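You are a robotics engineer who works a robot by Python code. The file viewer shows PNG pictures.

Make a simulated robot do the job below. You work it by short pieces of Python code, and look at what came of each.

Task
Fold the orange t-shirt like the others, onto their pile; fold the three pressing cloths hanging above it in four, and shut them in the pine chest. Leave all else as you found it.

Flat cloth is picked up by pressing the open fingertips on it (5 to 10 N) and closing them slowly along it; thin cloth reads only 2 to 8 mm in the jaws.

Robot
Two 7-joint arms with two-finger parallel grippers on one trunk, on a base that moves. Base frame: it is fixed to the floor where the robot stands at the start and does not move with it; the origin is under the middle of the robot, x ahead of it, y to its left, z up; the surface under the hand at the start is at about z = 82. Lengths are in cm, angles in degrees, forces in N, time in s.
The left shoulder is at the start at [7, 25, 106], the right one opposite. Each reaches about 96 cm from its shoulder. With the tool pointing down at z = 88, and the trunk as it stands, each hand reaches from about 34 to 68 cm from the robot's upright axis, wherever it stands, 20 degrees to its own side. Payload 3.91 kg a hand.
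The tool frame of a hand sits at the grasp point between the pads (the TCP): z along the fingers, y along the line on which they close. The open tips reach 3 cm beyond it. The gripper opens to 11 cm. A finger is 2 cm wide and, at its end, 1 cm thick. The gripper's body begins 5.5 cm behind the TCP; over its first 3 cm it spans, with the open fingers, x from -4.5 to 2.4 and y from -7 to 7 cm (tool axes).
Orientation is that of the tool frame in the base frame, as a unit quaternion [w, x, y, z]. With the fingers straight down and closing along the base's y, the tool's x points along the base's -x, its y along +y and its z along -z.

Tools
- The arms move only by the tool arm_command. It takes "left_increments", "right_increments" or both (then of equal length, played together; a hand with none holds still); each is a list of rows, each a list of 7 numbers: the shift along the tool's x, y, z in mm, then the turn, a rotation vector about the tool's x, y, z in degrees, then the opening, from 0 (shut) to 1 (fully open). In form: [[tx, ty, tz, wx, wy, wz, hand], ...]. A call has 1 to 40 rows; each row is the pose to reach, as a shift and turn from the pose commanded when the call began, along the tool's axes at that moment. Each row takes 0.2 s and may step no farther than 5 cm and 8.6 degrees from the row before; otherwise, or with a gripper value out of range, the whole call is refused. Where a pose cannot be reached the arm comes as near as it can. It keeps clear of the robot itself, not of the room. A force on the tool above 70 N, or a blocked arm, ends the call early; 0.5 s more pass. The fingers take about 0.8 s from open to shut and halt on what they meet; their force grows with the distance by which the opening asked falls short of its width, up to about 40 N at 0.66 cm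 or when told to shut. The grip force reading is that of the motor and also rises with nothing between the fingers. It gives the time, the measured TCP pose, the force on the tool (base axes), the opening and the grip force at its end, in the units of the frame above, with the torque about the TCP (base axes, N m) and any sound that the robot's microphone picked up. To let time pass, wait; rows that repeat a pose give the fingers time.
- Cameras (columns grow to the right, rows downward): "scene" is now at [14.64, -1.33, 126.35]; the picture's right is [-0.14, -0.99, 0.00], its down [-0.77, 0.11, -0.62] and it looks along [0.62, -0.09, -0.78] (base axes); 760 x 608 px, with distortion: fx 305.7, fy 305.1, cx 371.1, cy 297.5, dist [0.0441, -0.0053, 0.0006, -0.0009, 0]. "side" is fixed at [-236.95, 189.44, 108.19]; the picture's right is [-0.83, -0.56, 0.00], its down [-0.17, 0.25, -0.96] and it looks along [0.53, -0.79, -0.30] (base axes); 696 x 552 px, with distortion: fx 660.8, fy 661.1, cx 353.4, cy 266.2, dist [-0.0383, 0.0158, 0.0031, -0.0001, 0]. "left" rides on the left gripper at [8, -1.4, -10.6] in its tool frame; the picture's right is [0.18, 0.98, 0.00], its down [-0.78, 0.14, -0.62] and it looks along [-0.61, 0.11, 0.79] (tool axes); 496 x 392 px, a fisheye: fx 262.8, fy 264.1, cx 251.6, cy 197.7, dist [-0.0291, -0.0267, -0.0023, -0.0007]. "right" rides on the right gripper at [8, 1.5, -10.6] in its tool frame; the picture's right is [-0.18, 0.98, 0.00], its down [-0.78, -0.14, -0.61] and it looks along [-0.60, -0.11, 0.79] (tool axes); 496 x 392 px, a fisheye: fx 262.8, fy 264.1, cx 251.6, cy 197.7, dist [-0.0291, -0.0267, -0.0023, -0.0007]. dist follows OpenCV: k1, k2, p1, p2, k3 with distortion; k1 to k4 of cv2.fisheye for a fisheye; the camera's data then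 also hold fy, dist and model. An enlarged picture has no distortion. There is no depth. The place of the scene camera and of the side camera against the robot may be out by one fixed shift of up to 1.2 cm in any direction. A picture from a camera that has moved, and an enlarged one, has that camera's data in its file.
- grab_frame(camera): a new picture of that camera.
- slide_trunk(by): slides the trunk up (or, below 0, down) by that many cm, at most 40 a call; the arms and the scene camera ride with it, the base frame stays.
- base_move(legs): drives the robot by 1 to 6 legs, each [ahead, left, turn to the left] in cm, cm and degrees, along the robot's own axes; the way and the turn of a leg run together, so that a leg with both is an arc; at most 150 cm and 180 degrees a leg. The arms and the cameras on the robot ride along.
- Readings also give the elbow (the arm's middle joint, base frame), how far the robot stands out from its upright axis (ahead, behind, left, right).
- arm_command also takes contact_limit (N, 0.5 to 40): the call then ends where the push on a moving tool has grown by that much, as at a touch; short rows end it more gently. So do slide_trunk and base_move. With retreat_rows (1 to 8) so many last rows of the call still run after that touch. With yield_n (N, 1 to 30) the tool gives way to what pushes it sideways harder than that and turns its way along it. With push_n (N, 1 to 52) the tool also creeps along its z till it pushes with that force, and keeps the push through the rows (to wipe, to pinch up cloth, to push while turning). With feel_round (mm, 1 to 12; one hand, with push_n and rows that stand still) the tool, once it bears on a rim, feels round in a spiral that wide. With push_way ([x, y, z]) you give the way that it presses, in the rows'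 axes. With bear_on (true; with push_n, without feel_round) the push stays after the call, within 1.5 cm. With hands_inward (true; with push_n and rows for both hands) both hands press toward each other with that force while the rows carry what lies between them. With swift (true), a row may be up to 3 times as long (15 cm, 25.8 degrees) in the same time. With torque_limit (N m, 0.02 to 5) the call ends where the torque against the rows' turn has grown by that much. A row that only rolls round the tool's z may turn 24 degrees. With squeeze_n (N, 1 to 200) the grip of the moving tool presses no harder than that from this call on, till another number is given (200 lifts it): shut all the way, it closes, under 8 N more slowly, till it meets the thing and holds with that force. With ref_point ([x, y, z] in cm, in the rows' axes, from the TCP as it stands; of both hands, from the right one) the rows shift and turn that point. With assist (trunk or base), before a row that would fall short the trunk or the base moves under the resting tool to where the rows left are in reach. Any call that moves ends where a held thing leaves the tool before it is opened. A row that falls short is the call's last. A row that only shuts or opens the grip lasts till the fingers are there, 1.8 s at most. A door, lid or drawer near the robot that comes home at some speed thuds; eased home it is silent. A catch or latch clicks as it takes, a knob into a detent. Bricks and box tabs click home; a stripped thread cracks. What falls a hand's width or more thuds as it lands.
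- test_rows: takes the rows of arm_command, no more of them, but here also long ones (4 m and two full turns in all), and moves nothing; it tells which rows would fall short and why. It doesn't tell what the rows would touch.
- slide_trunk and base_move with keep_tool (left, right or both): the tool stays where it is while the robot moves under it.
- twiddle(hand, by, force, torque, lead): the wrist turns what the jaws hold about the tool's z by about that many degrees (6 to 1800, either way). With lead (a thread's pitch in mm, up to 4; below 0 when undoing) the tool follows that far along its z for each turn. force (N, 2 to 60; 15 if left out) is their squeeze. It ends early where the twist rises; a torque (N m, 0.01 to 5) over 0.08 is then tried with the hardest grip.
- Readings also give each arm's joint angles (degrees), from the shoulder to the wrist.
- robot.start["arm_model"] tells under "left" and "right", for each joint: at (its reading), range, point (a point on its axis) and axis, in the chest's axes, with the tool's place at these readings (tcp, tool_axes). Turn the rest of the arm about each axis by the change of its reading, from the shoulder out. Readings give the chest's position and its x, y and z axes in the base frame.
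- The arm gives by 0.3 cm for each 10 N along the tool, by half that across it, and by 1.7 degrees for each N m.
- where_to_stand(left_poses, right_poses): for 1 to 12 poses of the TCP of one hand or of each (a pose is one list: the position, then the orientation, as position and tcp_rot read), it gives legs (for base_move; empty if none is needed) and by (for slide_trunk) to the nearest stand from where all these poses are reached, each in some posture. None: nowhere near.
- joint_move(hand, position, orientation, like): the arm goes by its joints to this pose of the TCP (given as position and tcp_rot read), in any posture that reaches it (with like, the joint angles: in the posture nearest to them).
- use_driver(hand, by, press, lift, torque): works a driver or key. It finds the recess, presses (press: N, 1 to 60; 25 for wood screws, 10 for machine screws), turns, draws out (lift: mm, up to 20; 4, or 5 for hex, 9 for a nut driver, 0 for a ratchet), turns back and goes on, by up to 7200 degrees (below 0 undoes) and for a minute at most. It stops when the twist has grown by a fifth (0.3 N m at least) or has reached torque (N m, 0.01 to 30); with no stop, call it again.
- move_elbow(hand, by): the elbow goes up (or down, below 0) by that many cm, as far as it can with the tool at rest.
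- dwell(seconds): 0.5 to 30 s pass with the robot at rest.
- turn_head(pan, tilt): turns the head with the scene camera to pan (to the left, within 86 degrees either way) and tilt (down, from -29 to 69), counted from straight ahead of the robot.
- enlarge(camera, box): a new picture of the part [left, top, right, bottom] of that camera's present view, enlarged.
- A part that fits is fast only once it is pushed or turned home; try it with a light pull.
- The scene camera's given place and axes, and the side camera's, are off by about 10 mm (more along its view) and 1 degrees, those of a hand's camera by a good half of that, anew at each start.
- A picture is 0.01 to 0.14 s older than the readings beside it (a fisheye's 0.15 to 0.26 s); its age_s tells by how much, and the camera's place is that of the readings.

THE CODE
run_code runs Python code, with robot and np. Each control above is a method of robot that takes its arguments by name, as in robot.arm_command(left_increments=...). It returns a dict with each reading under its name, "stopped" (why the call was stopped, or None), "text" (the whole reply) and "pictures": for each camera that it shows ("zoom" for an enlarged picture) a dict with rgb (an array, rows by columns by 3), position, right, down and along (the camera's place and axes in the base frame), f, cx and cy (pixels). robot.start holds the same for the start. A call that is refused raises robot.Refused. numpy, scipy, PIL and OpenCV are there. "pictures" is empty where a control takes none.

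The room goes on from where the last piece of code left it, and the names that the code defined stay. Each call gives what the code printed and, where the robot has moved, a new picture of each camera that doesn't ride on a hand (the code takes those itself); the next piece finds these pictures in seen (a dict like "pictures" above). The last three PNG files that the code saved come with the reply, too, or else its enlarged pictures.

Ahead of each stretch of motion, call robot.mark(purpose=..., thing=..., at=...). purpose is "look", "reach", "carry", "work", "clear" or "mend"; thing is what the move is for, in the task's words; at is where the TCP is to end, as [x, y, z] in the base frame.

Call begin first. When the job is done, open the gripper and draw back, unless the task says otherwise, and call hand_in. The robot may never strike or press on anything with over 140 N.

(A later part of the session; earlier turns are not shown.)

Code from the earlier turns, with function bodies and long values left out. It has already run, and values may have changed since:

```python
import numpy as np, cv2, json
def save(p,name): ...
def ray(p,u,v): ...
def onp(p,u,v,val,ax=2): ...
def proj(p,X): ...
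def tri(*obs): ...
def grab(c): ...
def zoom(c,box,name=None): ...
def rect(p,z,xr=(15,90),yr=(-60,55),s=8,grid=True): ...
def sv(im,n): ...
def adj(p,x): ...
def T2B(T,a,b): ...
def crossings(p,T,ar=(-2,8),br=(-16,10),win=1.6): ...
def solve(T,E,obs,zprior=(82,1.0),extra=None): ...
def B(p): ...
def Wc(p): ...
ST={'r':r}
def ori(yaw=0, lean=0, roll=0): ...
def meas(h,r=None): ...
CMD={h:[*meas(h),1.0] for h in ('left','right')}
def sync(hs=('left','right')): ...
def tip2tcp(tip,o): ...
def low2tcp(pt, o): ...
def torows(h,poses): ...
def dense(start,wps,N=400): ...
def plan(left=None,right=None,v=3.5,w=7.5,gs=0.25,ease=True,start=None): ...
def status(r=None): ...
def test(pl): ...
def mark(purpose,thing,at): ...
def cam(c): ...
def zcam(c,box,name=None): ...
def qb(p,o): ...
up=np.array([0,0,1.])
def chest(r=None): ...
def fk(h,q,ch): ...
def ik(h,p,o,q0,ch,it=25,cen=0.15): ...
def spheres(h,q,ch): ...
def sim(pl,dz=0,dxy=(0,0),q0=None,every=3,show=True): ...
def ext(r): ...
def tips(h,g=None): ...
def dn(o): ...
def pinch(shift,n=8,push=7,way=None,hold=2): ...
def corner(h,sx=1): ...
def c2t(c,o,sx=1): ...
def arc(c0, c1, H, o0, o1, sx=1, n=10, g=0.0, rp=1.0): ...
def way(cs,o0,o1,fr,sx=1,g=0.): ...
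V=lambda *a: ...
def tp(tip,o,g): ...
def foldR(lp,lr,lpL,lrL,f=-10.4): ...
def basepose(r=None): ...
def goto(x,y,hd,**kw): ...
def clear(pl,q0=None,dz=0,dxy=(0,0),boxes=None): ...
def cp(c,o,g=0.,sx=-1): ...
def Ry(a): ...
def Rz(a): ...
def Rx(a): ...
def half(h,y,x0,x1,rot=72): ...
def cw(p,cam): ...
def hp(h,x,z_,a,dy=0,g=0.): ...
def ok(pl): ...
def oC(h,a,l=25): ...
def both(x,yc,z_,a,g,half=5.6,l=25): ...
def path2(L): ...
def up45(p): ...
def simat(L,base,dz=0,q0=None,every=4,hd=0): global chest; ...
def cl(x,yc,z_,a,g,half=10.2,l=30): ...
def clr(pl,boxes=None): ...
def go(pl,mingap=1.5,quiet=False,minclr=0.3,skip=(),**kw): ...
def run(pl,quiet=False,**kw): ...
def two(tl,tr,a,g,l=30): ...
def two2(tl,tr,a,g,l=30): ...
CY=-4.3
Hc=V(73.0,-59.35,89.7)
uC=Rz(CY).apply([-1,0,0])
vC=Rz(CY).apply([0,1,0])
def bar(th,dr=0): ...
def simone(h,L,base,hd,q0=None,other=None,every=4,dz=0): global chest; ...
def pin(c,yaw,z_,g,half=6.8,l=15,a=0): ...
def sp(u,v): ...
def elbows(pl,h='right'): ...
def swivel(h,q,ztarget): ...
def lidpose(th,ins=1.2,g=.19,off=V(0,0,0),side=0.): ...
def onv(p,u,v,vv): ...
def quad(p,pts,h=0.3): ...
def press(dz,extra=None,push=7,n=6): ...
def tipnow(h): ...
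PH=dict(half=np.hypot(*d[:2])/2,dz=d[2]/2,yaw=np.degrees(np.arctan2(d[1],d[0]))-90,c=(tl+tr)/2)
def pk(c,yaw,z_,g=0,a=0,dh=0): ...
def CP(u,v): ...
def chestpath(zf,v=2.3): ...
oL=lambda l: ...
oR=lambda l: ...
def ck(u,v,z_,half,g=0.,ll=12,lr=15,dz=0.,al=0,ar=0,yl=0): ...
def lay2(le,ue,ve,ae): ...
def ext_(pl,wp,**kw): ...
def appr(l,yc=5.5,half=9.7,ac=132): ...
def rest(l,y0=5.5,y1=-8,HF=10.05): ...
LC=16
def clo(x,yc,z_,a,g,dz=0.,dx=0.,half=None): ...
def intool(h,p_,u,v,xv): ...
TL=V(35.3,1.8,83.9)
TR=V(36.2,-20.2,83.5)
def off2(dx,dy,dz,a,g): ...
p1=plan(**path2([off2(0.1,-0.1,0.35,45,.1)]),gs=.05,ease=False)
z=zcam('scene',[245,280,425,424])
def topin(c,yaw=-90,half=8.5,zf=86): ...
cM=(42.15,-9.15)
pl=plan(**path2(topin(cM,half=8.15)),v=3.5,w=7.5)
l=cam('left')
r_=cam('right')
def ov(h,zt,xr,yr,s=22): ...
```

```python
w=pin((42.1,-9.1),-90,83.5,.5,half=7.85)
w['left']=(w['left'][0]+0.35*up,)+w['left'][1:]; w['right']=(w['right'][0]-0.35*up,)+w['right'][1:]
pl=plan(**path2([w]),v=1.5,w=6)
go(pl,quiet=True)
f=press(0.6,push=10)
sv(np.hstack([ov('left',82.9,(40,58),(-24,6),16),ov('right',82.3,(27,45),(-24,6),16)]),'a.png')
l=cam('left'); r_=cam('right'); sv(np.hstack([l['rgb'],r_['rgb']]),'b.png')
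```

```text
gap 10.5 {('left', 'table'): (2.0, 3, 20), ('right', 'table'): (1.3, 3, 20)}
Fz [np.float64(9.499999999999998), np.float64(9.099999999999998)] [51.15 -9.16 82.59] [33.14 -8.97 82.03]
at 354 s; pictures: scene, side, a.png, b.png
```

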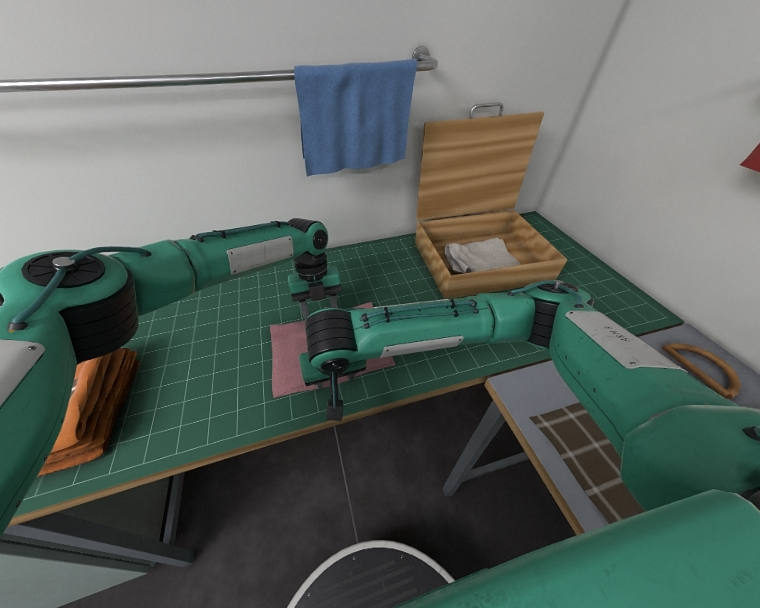

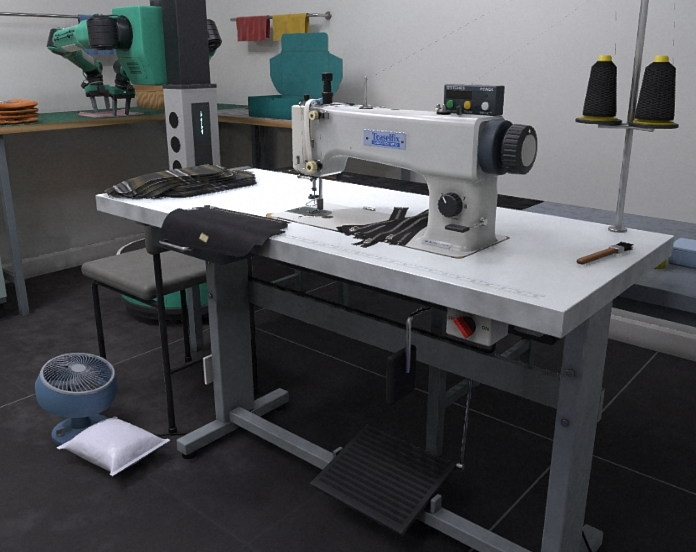

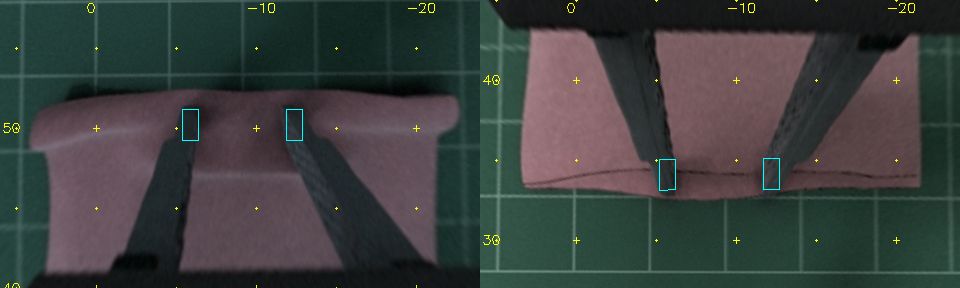

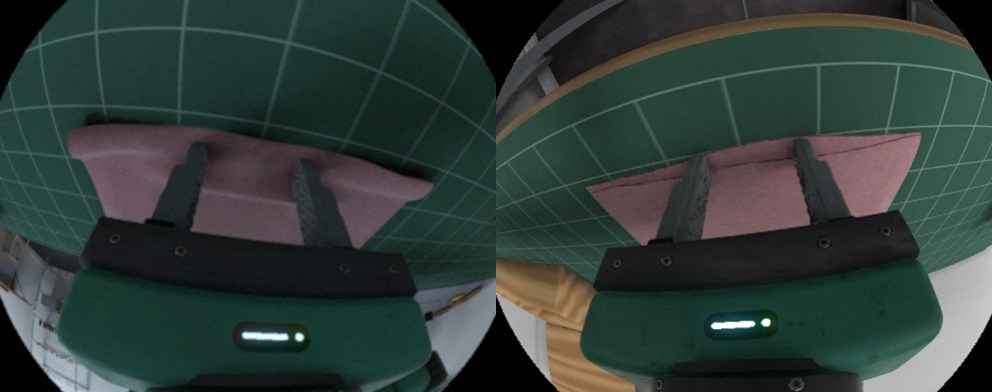

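```python
mark('work','pink pressing cloth',CMD['right'][0])
pinch({'left':[0,0,0],'right':[0.15,0,0]},n=8,push=10)
zl2=zcam('left',[140,60,370,240]); zr2=zcam('right',[140,60,370,240])
sv(np.hstack([zl2['rgb'],zr2['rgb']]),'c.png')
print(tipnow('left'),tipnow('right'))
```

```text
stopped in row 6 (left hand): the held thing left the tool; the commanded pose is now the measured one
left p [50.93 -9.13 85.79] z [-0.25  0.   -0.97] F [0.25 0.53 0.9 ] open 1.16 gf 1.9 q [  88   -2 -111   52  113  -82 -131] elb [ 32.  18. 115.]
right p [33.42 -8.94 85.23] z [ 0.26  0.02 -0.97] F [0.45 0.45 2.3 ] open 1.16 gf 2.2 q [ 62  27 -83 117  50 -94  86] elb [ 24. -46. 101.]
t 357.0 stopped stopped in row 6 (left hand): the held thing left the tool; the commanded pose is now the measured one
[50.17 -9.12 82.89] [34.2  -8.89 82.33]
at 357 s; pictures: scene, side, c.png
```

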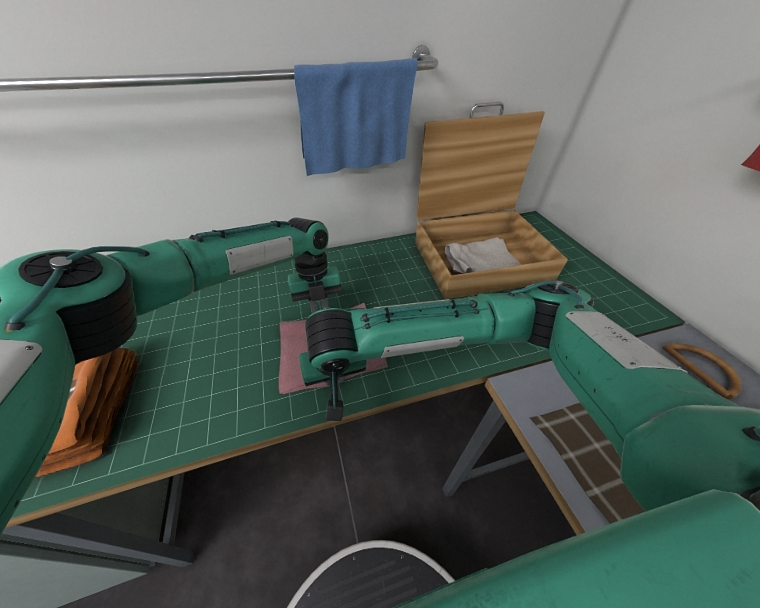

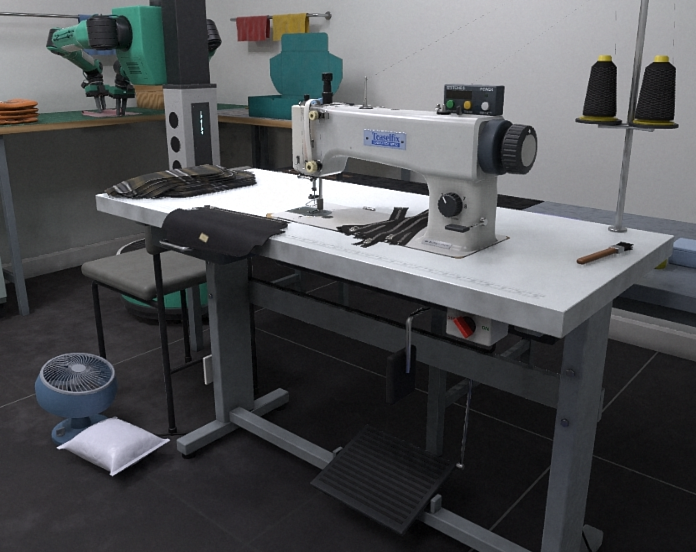

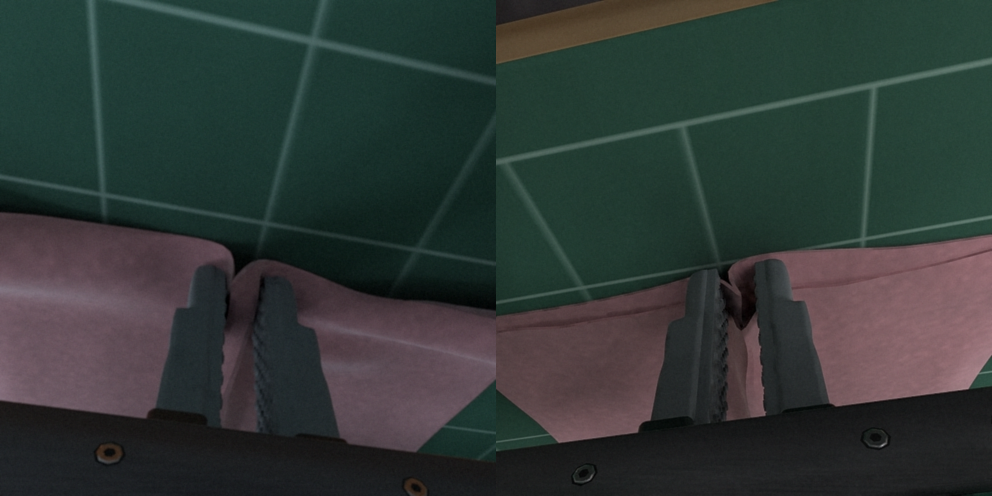

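```python
print(CMD['left'][0],CMD['left'][2],CMD['right'][0],CMD['right'][2])
for h in ('left','right'): CMD[h]=(CMD[h][0],CMD[h][1],0.1)
pinch({'left':[0,0,0],'right':[0,0,0]},n=2,push=7)
zl2=zcam('left',[190,100,320,210]); zr2=zcam('right',[190,100,320,210])
sv(np.hstack([zl2['rgb'],zr2['rgb']]),'c.png')
print(tipnow('left'),tipnow('right'))
```

```text
[50.93 -9.13 85.79] 0.0 [33.42 -8.94 85.23] 0.0
stopped in row 1 (left hand): the held thing left the tool; the commanded pose is now the measured one
left p [50.98 -9.08 85.82] z [-0.25  0.   -0.97] F [-0.8  -0.08  1.1 ] open 0.67 gf 2.0 q [  88   -2 -111   51  113  -82 -131] elb [ 32.  18. 115.]
right p [33.47 -8.99 85.24] z [ 0.26  0.02 -0.97] F [0.94 0.6  2.7 ] open 0.72 gf 7.0 q [ 62  27 -82 117  50 -94  85] elb [ 24. -46. 101.]
t 358.3 stopped stopped in row 1 (left hand): the held thing left the tool; the commanded pose is now the measured one
[50.22 -9.07 82.92] [34.24 -8.93 82.34]
at 358 s; pictures: scene, side, c.png
```

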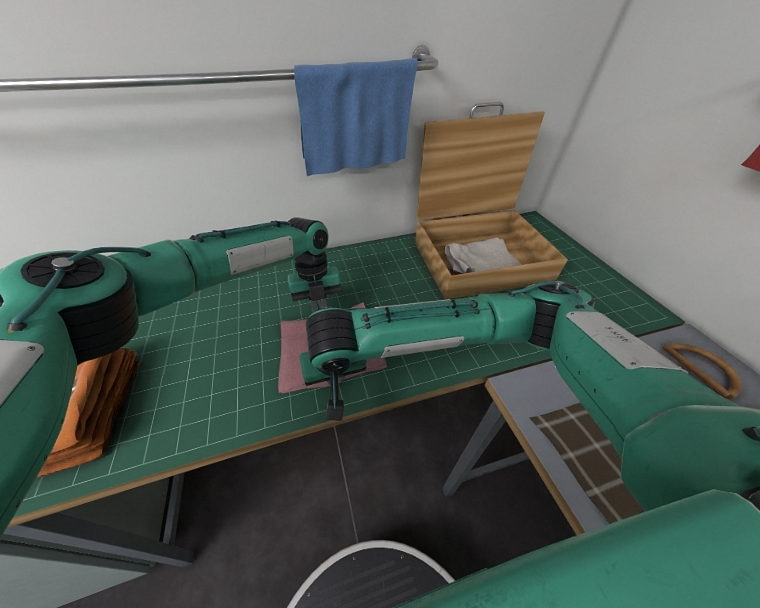

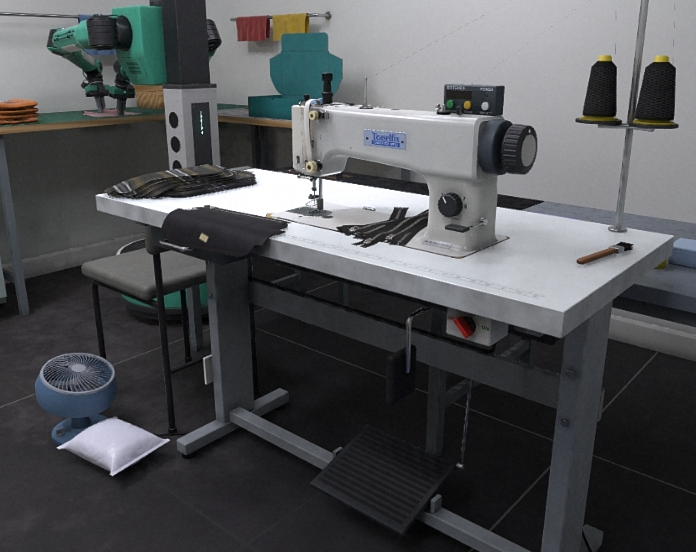

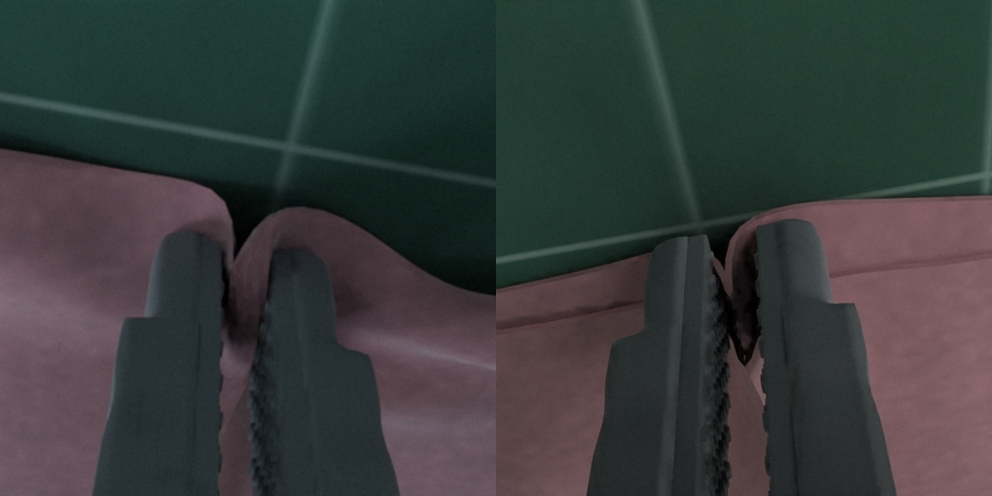

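```python
pl={h:[(CMD[h][0],CMD[h][1],0.)]*3 for h in ('left','right')}
run(pl)
zl2=zcam('left',[190,100,320,210]); zr2=zcam('right',[190,100,320,210])
sv(np.hstack([zl2['rgb'],zr2['rgb']]),'c.png')
print(tipnow('left'),tipnow('right'))
```

```text
left p [51.   -9.13 85.82] z [-0.26  0.   -0.97] F [-1.14  0.28  2.6 ] open 0.32 gf 40.0 q [  88   -2 -110   51  113  -82 -131] elb [ 32.  17. 115.]
right p [33.43 -8.98 85.24] z [ 0.26  0.02 -0.97] F [1.29 0.14 2.9 ] open 0.7 gf 6.4 q [ 62  27 -82 117  50 -94  85] elb [ 24. -46. 101.]
t 367.1 stopped None
[50.22 -9.12 82.92] [34.21 -8.93 82.34]
at 367 s; pictures: scene, side, c.png
```

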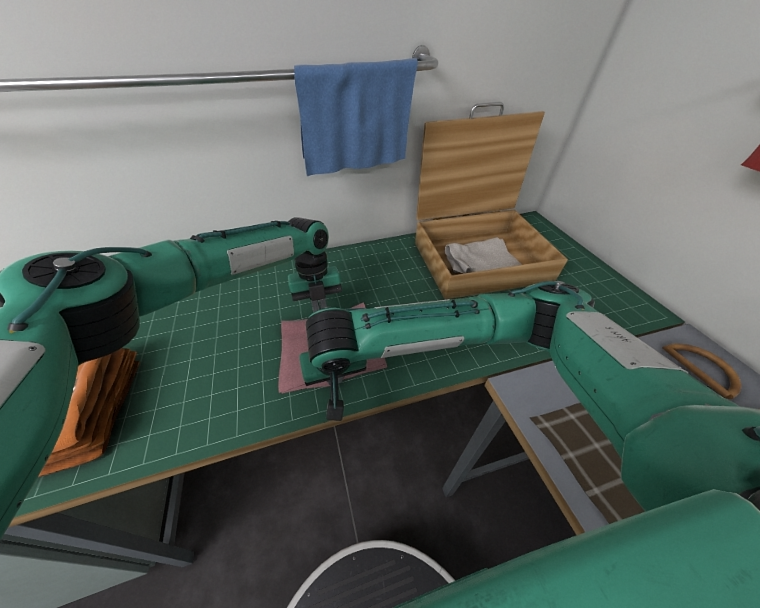

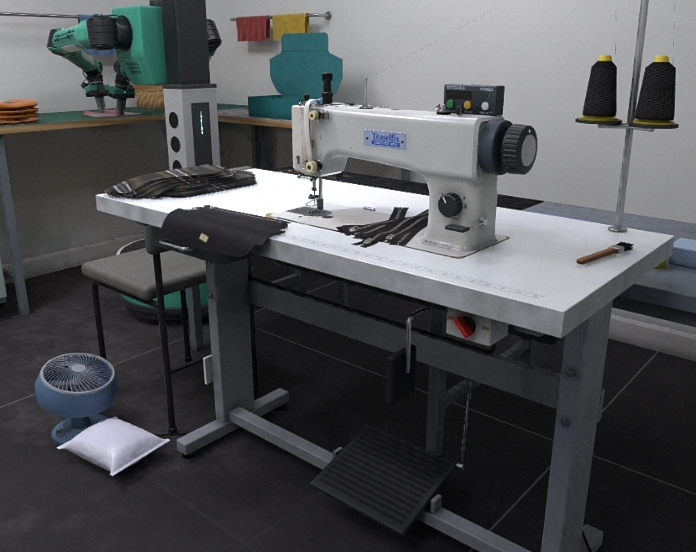

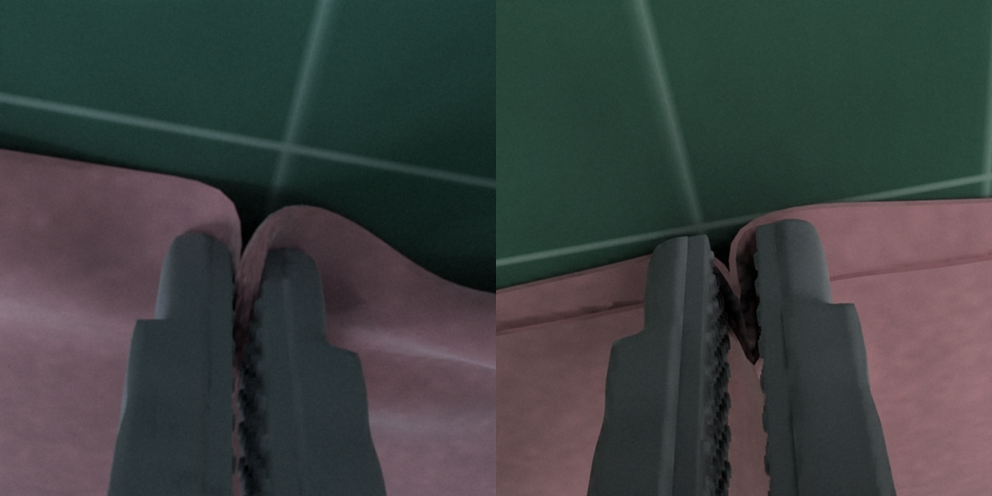

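```python
def setPH():
    a_,b_=tipnow('left'),tipnow('right'); d=a_-b_
    PH.update(half=np.hypot(d[0],d[1])/2,dz=d[2]/2,yaw=-np.degrees(np.arctan2(d[0],d[1])),c=(a_+b_)/2); print(PH)
setPH()
pl=plan(**path2([pk(PH['c'],-90.3,88.5)]),v=1.5,w=6)
mark('work','pink pressing cloth',pl['right'][-1][0])
go(pl)
l=cam('left'); r_=cam('right'); sv(np.hstack([l['rgb'],r_['rgb']]),'b.png')
zl2=zcam('left',[140,50,370,230]); zr2=zcam('right',[140,50,370,230])
sv(np.hstack([zl2['rgb'],zr2['rgb']]),'c.png')
```

```text
{'half': np.float64(8.00626860583877), 'dz': np.float64(0.28939087462059376), 'yaw': np.float64(-90.68535040223308), 'c': array([42.22, -9.02, 82.63])}
gap 10.6 {('left', 'table'): (1.6, 0, 20), ('right', 'table'): (1.0, 0, 20)}
left p [51.03 -9.05 91.63] z [-0.26  0.   -0.97] F [-0.13  0.29 -0.5 ] open 0.32 gf 40.7 q [  92    0 -109   55  115  -85 -129] elb [ 32.  19. 119.]
right p [33.42 -8.98 91.08] z [ 0.26  0.   -0.97] F [ 0.17  0.32 -0.3 ] open 0.67 gf 5.7 q [  66   26  -78  120   56 -100   87] elb [ 26. -45. 103.]
t 369.1 stopped None
at 369 s; pictures: scene, side, b.png, c.png
```

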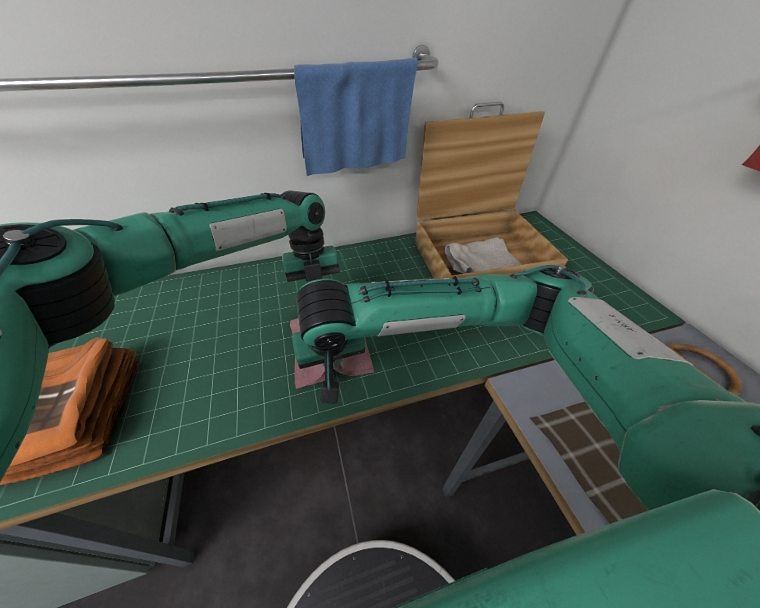

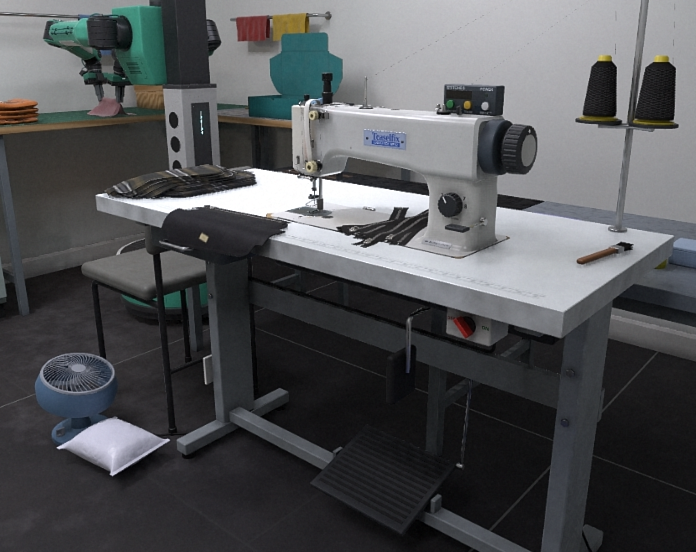

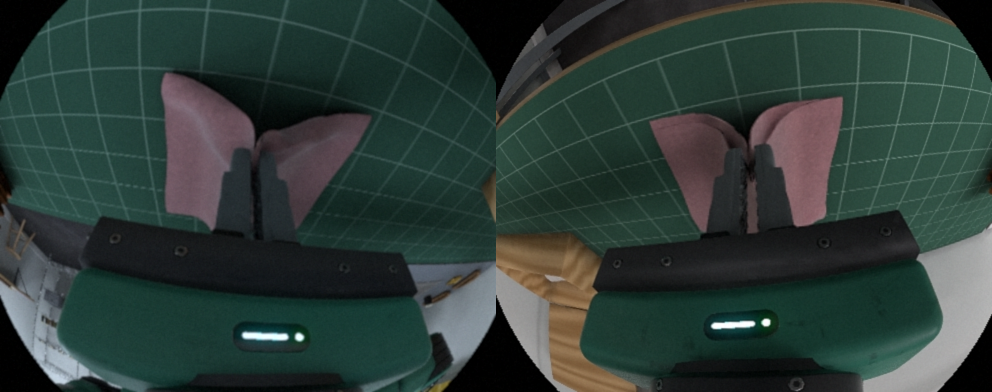

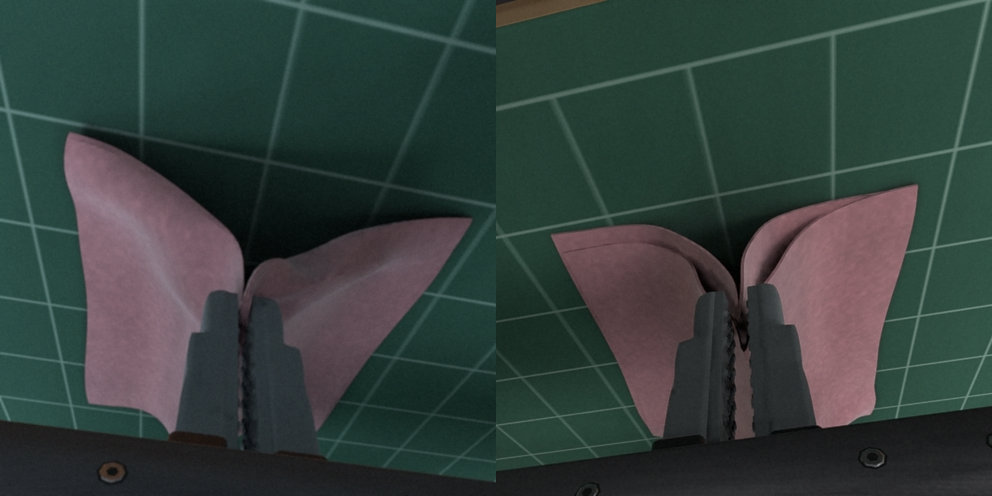

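```python
bA=basepose(); bB=V(1,-8.7,-20)
def B2A(p):
    q=Rz(bA[2]-bB[2]).apply([p[0]-bB[0],p[1]-bB[1],0]); return q[:2]+bA[:2]
cA=B2A(CP(19,0.3)); yA=CY+bA[2]-bB[2]; print(cA,yA)
pl=plan(**path2([pk(PH['c'],-90,93),pk((43,-11),-84,98),pk((45,-19),-45,101),pk((48,-28),-10,101.5),pk(cA,yA,101.5)]),v=2.8,w=6.5)
test(pl); sim(pl,every=4); print({k:v for k,v in clr(pl).items() if v[0]<6})
mark('carry','pink pressing cloth',pl['right'][-1][0])
go(pl)
l=cam('left'); r_=cam('right'); sv(np.hstack([l['rgb'],r_['rgb']]),'b.png')
z=zcam('scene',[360,215,500,327],'a.png')
```

```text
[ 51.56 -32.95] 15.259328473804647
22 every row is in reach
0 err 0.0 gap 10.7 tab 14.8 xhi 61 [  89    1 -100   54  107  -91 -128] [ 80  27 -91 120  64 -90  92]
4 err 0.0 gap 11.4 tab 23.4 xhi 65 [  95    0  -97   52  111  -96 -121] [ 94  33 -92 122  78 -86  83]
8 err 0.0 gap 12.2 tab 25.7 xhi 63 [ 95   2 -93  55 111 -92 -95] [ 97  48 -92 122  85 -79  43]
12 err 0.0 gap 12.9 tab 26.6 xhi 60 [ 95   2 -91  60 109 -86 -66] [ 95  58 -89 112  95 -79  -2]
16 err 0.0 gap 12.8 tab 26.8 xhi 58 [ 95  -1 -90  62 104 -80 -37] [ 94  58 -88  95 103 -84 -43]
20 err 0.0 gap 12.8 tab 26.8 xhi 61 [ 96  -7 -90  59  98 -77 -10] [ 95  49 -91  72 107 -91 -80]
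21 err 0.0 gap 12.8 tab 26.8 xhi 62 [ 96  -7 -90  59  97 -77  -8] [ 95  48 -91  70 107 -92 -83]
{'err': 0.0, 'gap': 10.7, 'table': 14.8, 'xmax': 65.1}
{}
gap 10.7 {}
left p [ 49.26 -24.52 104.63] z [ 0.07 -0.25 -0.97] F [ 0.1   0.01 -0.5 ] open 0.32 gf 39.8 q [ 110  -10 -115   61  125  -62  -13] elb [ 29.  12. 130.]
right p [ 53.76 -41.4  104.15] z [-0.06  0.25 -0.97] F [0.45 0.45 0.4 ] open 0.32 gf 40.3 q [  83   48  -69   72   95 -100  -80] elb [ 20. -58. 115.]
t 374.2 stopped None
at 375 s; pictures: scene, side, b.png, a.png
```

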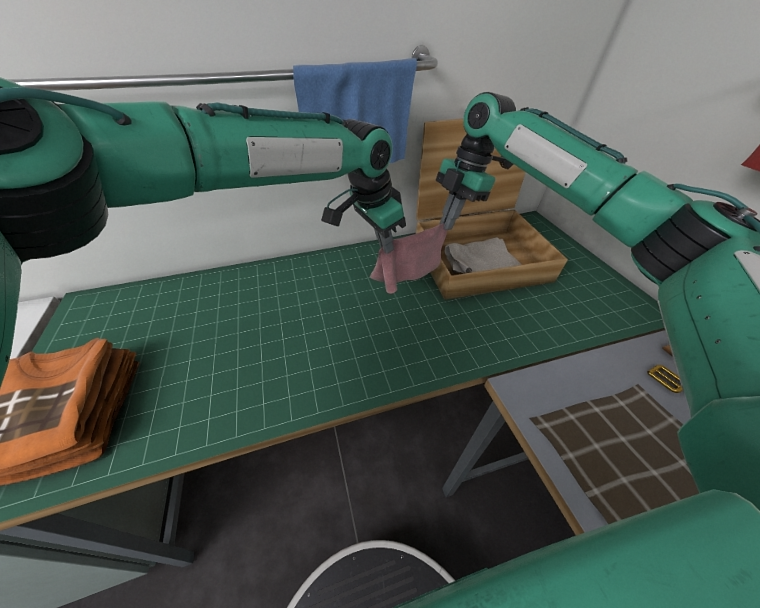

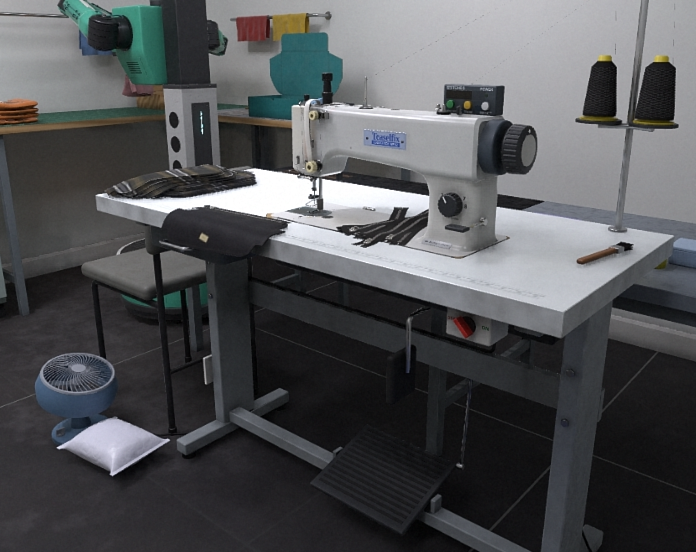

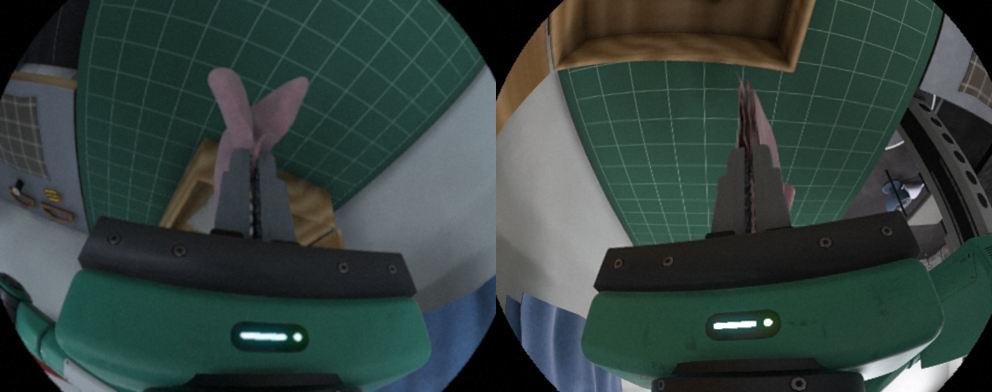

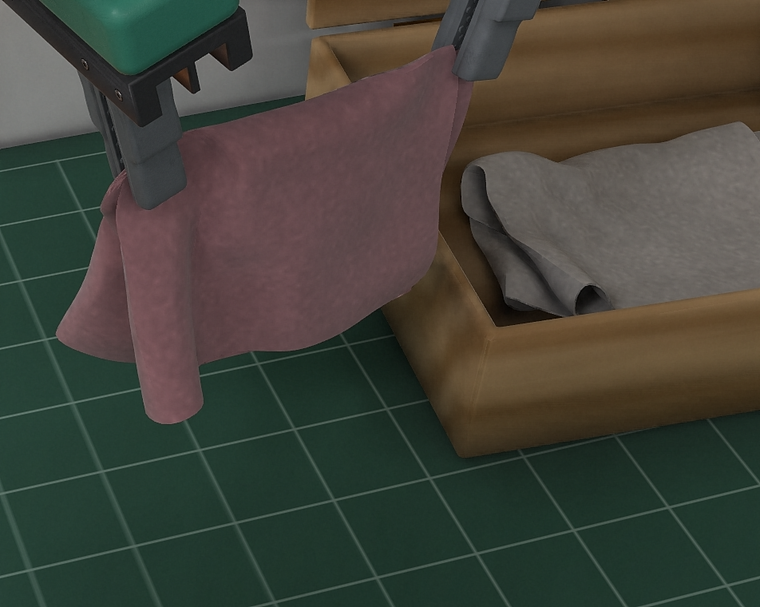

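```python
zl2=zcam('left',[180,40,340,200]); zr2=zcam('right',[180,40,340,200])
sv(np.hstack([zl2['rgb'],zr2['rgb']]),'c.png')
def rel(P,yaw=None,c=None):
    c=(tipnow('left')+tipnow('right'))/2; d=tipnow('left')-tipnow('right'); yw=-np.degrees(np.arctan2(d[0],d[1]))
    return Rz(-yw).apply(P-c).round(1)
for nm,t in (('front tube',tri((z,172,423),(l,220,68))),('back tube',tri((z,57,335),(l,307,79)))): print(nm,t,rel(t[0]))
```

```text
front tube (array([ 45.82, -25.12,  91.29]), [0.0, 0.0]) [ -3.5   9.  -10.2]
back tube (array([ 53.39, -22.55,  90.56]), [0.24, 0.24]) [  4.5   9.6 -10.9]
at 376 s; pictures: c.png
```

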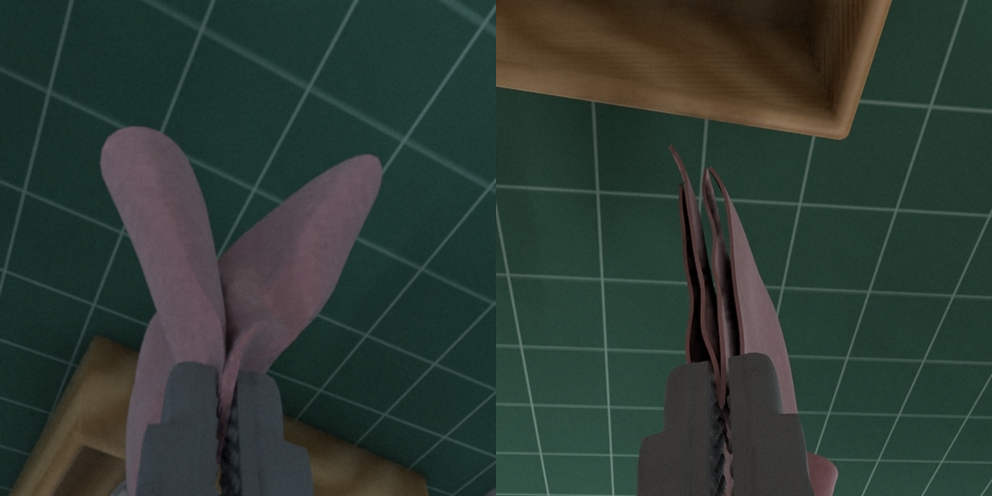

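```python
mark('carry','pink pressing cloth',V(*CP(19,-8.5),104))
goto(1,-8.7,-20)
status()
print([(h,round((tipnow(h)-Hc)@uC,1),round((tipnow(h)-Hc)@vC,1),round(tipnow(h)[2],1)) for h in ('left','right')])
l=cam('left'); r_=cam('right'); sv(np.hstack([l['rgb'],r_['rgb']]),'b.png')
z=zcam('scene',[330,205,470,317],'a.png')
```

```text
trunk travel left (down, up): [-61.2, 32.8]
robot x, y, heading: [-0.05, -8.2, -26.1]
chest position: [0.31, -8.7, 117.67]
head pan, tilt: [-15.1, 45.0]
base W [  0.82  -8.16 -20.04]
left p [ 54.41 -48.86 104.67] z [-0.02 -0.26 -0.97] F [ 0.31 -0.07 -0.6 ] open 0.32 gf 40.5 q [ 110  -10 -115   61  125  -62  -13] elb [ 48.  -8. 130.]
right p [ 53.04 -66.33 104.09] z [ 0.02  0.26 -0.97] F [0.97 0.3  0.1 ] open 0.35 gf 40.0 q [  83   47  -69   71   95 -100  -81] elb [ 16. -70. 115.]
t 377.8 stopped None
[('left', np.float64(19.3), np.float64(8.3), np.float64(101.8)), ('right', np.float64(19.4), np.float64(-7.7), np.float64(101.2))]
at 378 s; pictures: scene, side, b.png, a.png
```

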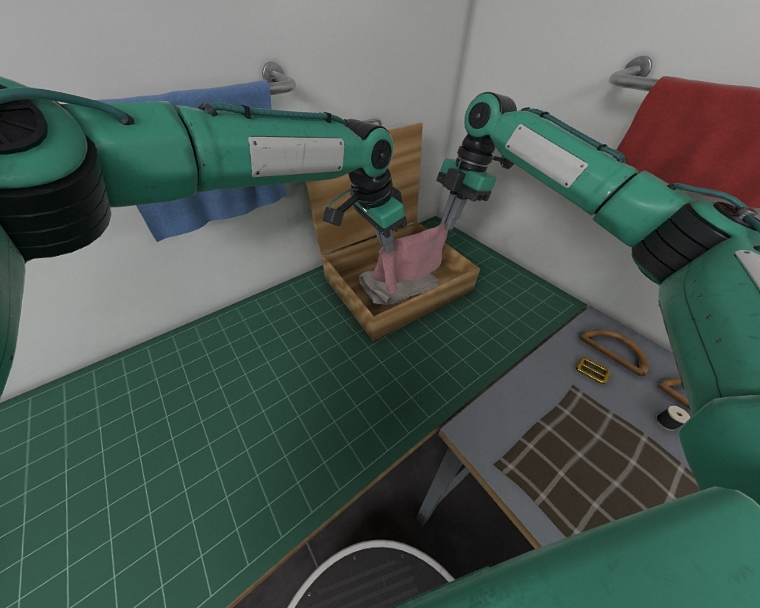

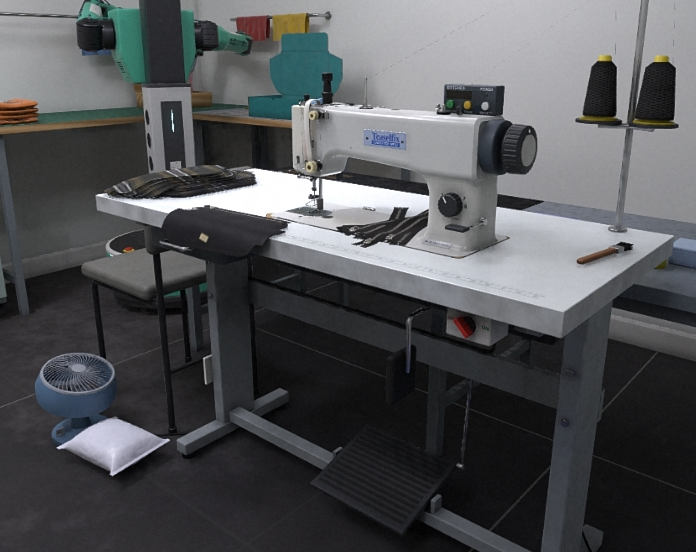

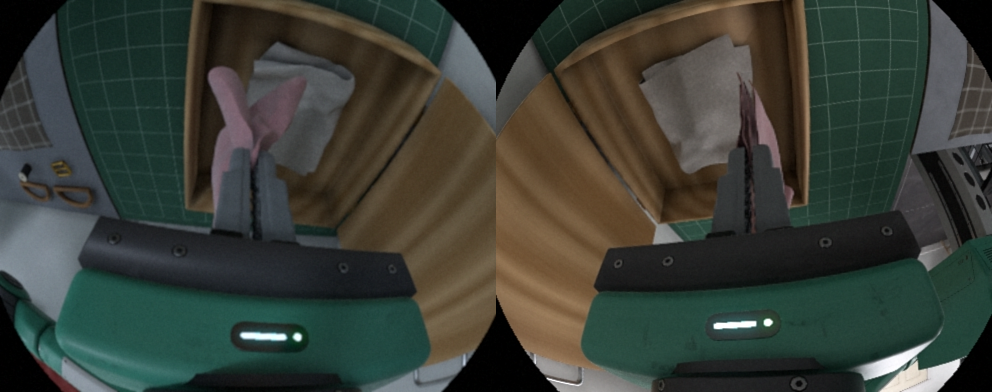

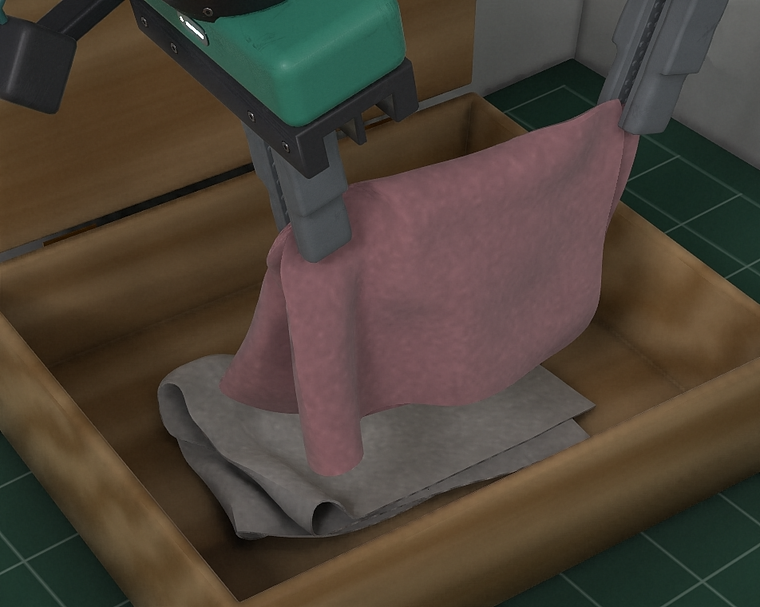

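```python
def ck(u,v,z_,half=None,g=0.,ll=15,lr=15,dz=None,al=0,ar=0,yl=0):
    half=half or PH['half']; dz=PH['dz'] if dz is None else dz
    return {'left':tp(V(*CP(u,v+half),z_+dz),Rz(CY+yl)*oC('left',al,ll),g),'right':tp(V(*CP(u,v-half),z_-dz),Rz(CY)*oC('right',ar,lr),g)}
pl=plan(**path2([ck(19.6,0,98.6,al=-3,ll=14),ck(21,-0.3,96.6,al=-15,ar=-5,ll=13)]),v=1.5,w=5)
full=ext_(pl,[ck(18.5,-.3,93.5,al=-12,ar=-5,ll=13),ck(15,-.3,89.8,al=-5,ar=-2,ll=13),ck(11.7,-.3,85.8,al=4,ar=4,ll=13)],v=1.6)
test(full); print({k:v for k,v in clr(full).items() if v[0]<5})
go(pl)
l=cam('left'); r_=cam('right'); sv(np.hstack([l['rgb'],r_['rgb']]),'b.png')
z=zcam('scene',[330,205,470,317],'a.png')
```

```text
18 every row is in reach
{('left', 'lid'): (2.8, 'row', 17, 'sph', 16), ('left', 'cleft'): (3.6, 'row', 17, 'sph', 19), ('left', 'table'): (4.2, 'row', 17, 'sph', 20), ('right', 'redcloths'): (4.5, 'row', 2, 'sph', 5), ('right', 'cright'): (2.4, 'row', 17, 'sph', 19), ('right', 'lid'): (4.2, 'row', 17, 'sph', 17), ('right', 'table'): (3.7, 'row', 17, 'sph', 20)}
gap 12.5 {}
left p [ 53.49 -49.45  99.71] z [-0.27 -0.21 -0.94] F [ 0.23 -0.28 -0.5 ] open 0.32 gf 40.1 q [ 100  -13 -112   49  132  -72  -20] elb [ 48. -10. 124.]
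right p [ 51.61 -66.84  99.17] z [-0.06  0.26 -0.96] F [0.89 0.1  0.3 ] open 0.35 gf 39.9 q [  79   48  -70   71   94 -101  -81] elb [ 16. -70. 113.]
t 381.8 stopped None
at 382 s; pictures: scene, side, b.png, a.png
```

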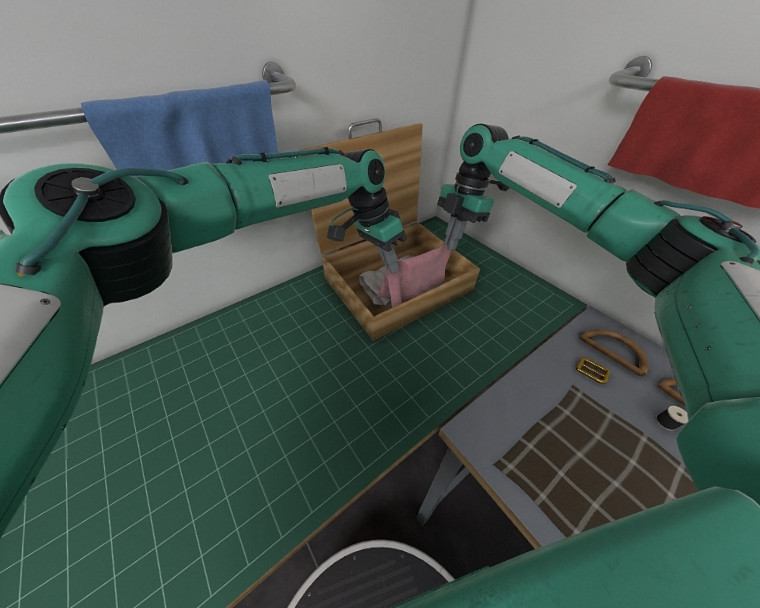

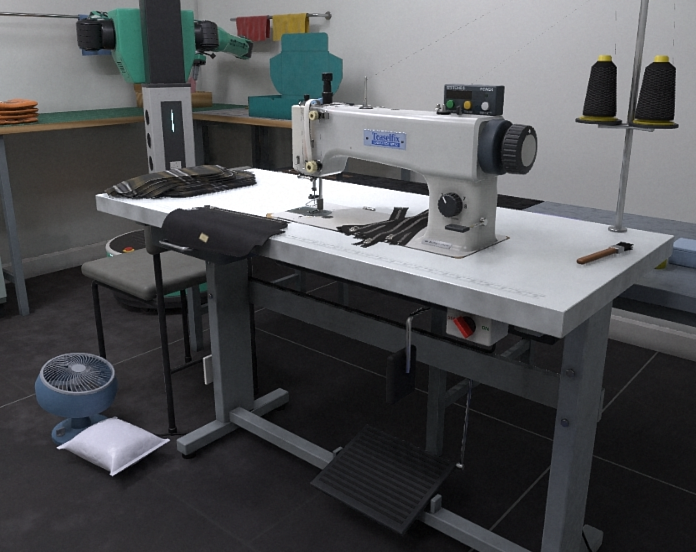

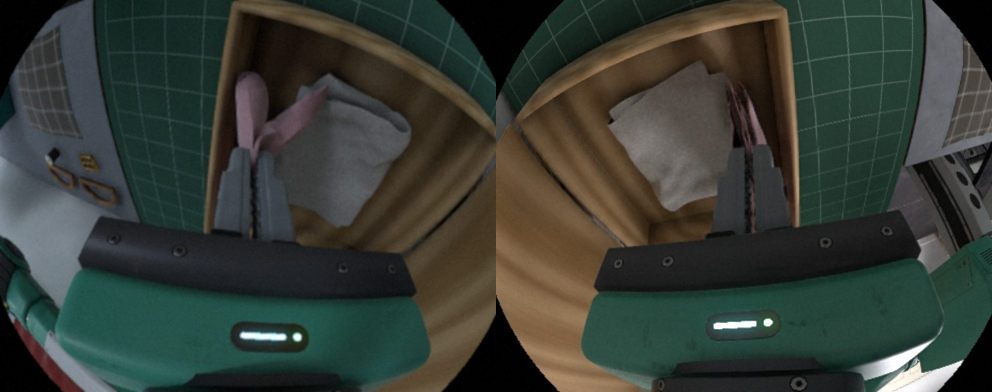

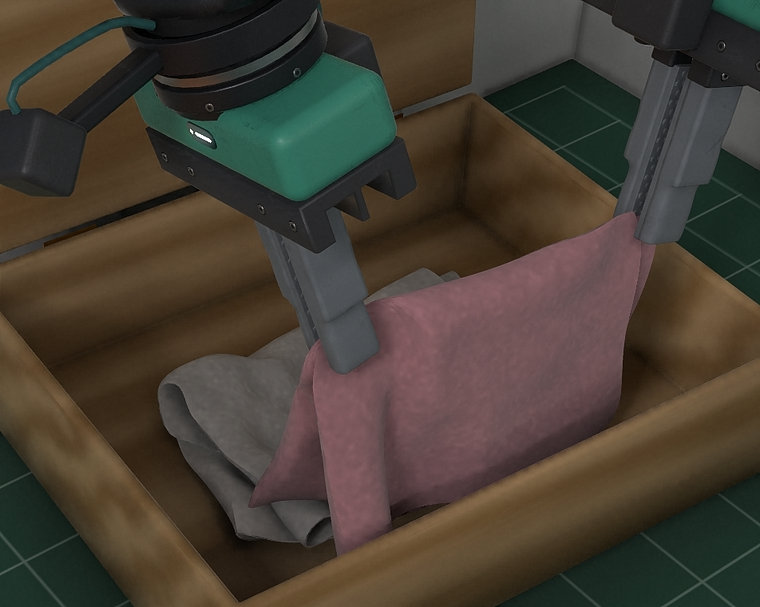

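```python
zl2=zcam('left',[220,50,380,210]); zr2=zcam('right',[180,40,340,200])
sv(np.hstack([zl2['rgb'],zr2['rgb']]),'c.png')
uvw=lambda P:np.round([(P-Hc)@uC,(P-Hc)@vC,P[2]],1)
t=tri((z,250,505),(l,326,86)); print(t,rel(t[0]),uvw(t[0]))
z2=zcam('scene',[355,265,415,313],'a.png')
```

```text
(array([ 56.05, -47.99,  85.84]), [0.21, 0.21]) [  3.2  10.4 -10.7] [17.8 10.1 85.8]
at 382 s; pictures: c.png, a.png
```

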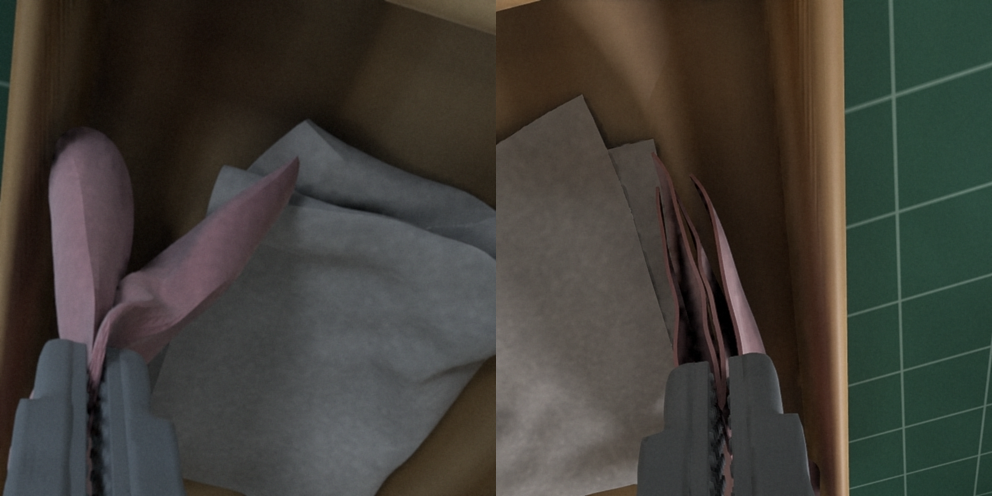

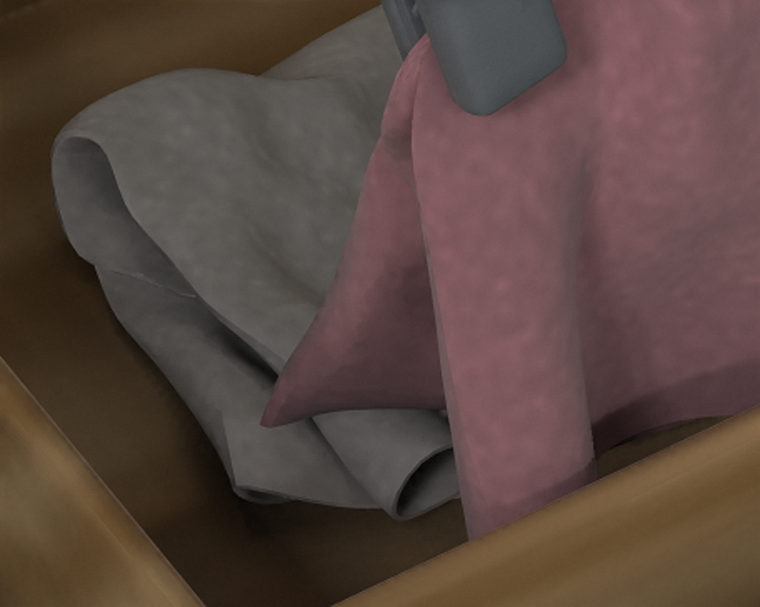

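```python
def c2(ul,zl_,ur,zr_,v=-0.3,g=0.,al=0,ar=0,ll=13,lr=15,dh=0.):
    hf=np.sqrt(max((2*PH['half'])**2-(ul-ur)**2-(zl_-zr_-2*PH['dz'])**2,1))/2+dh
    yw=CY+np.degrees(np.arctan2(ul-ur,2*hf))
    return {'left':tp(V(*CP(ul,v+hf),zl_),Rz(yw)*oC('left',al,ll),g),'right':tp(V(*CP(ur,v-hf),zr_),Rz(yw)*oC('right',ar,lr),g)}
pl=plan(**path2([c2(18.2,95.2,20.2,93.4,al=-14,ar=-6),c2(15.8,92.4,17.6,90.6,al=-10,ar=-5)]),v=1.4,w=5)
mark('carry','pink pressing cloth',V(*CP(11,-8.5),88))
go(pl)
l=cam('left'); r_=cam('right'); sv(np.hstack([l['rgb'],r_['rgb']]),'b.png')
z=zcam('scene',[335,225,455,321],'a.png')
```

```text
gap 12.4 {}
left p [ 58.51 -50.08  95.27] z [-0.21 -0.19 -0.96] F [ 0.23 -0.28 -0.6 ] open 0.32 gf 39.8 q [  94  -18 -112   33  127  -75  -36] elb [ 46. -13. 119.]
right p [ 54.95 -67.04  93.42] z [-0.03  0.27 -0.96] F [0.69 0.17 0.2 ] open 0.32 gf 39.9 q [ 76  43 -73  63  93 -95 -79] elb [ 18. -69. 111.]
t 383.8 stopped None
at 384 s; pictures: scene, side, b.png, a.png
```

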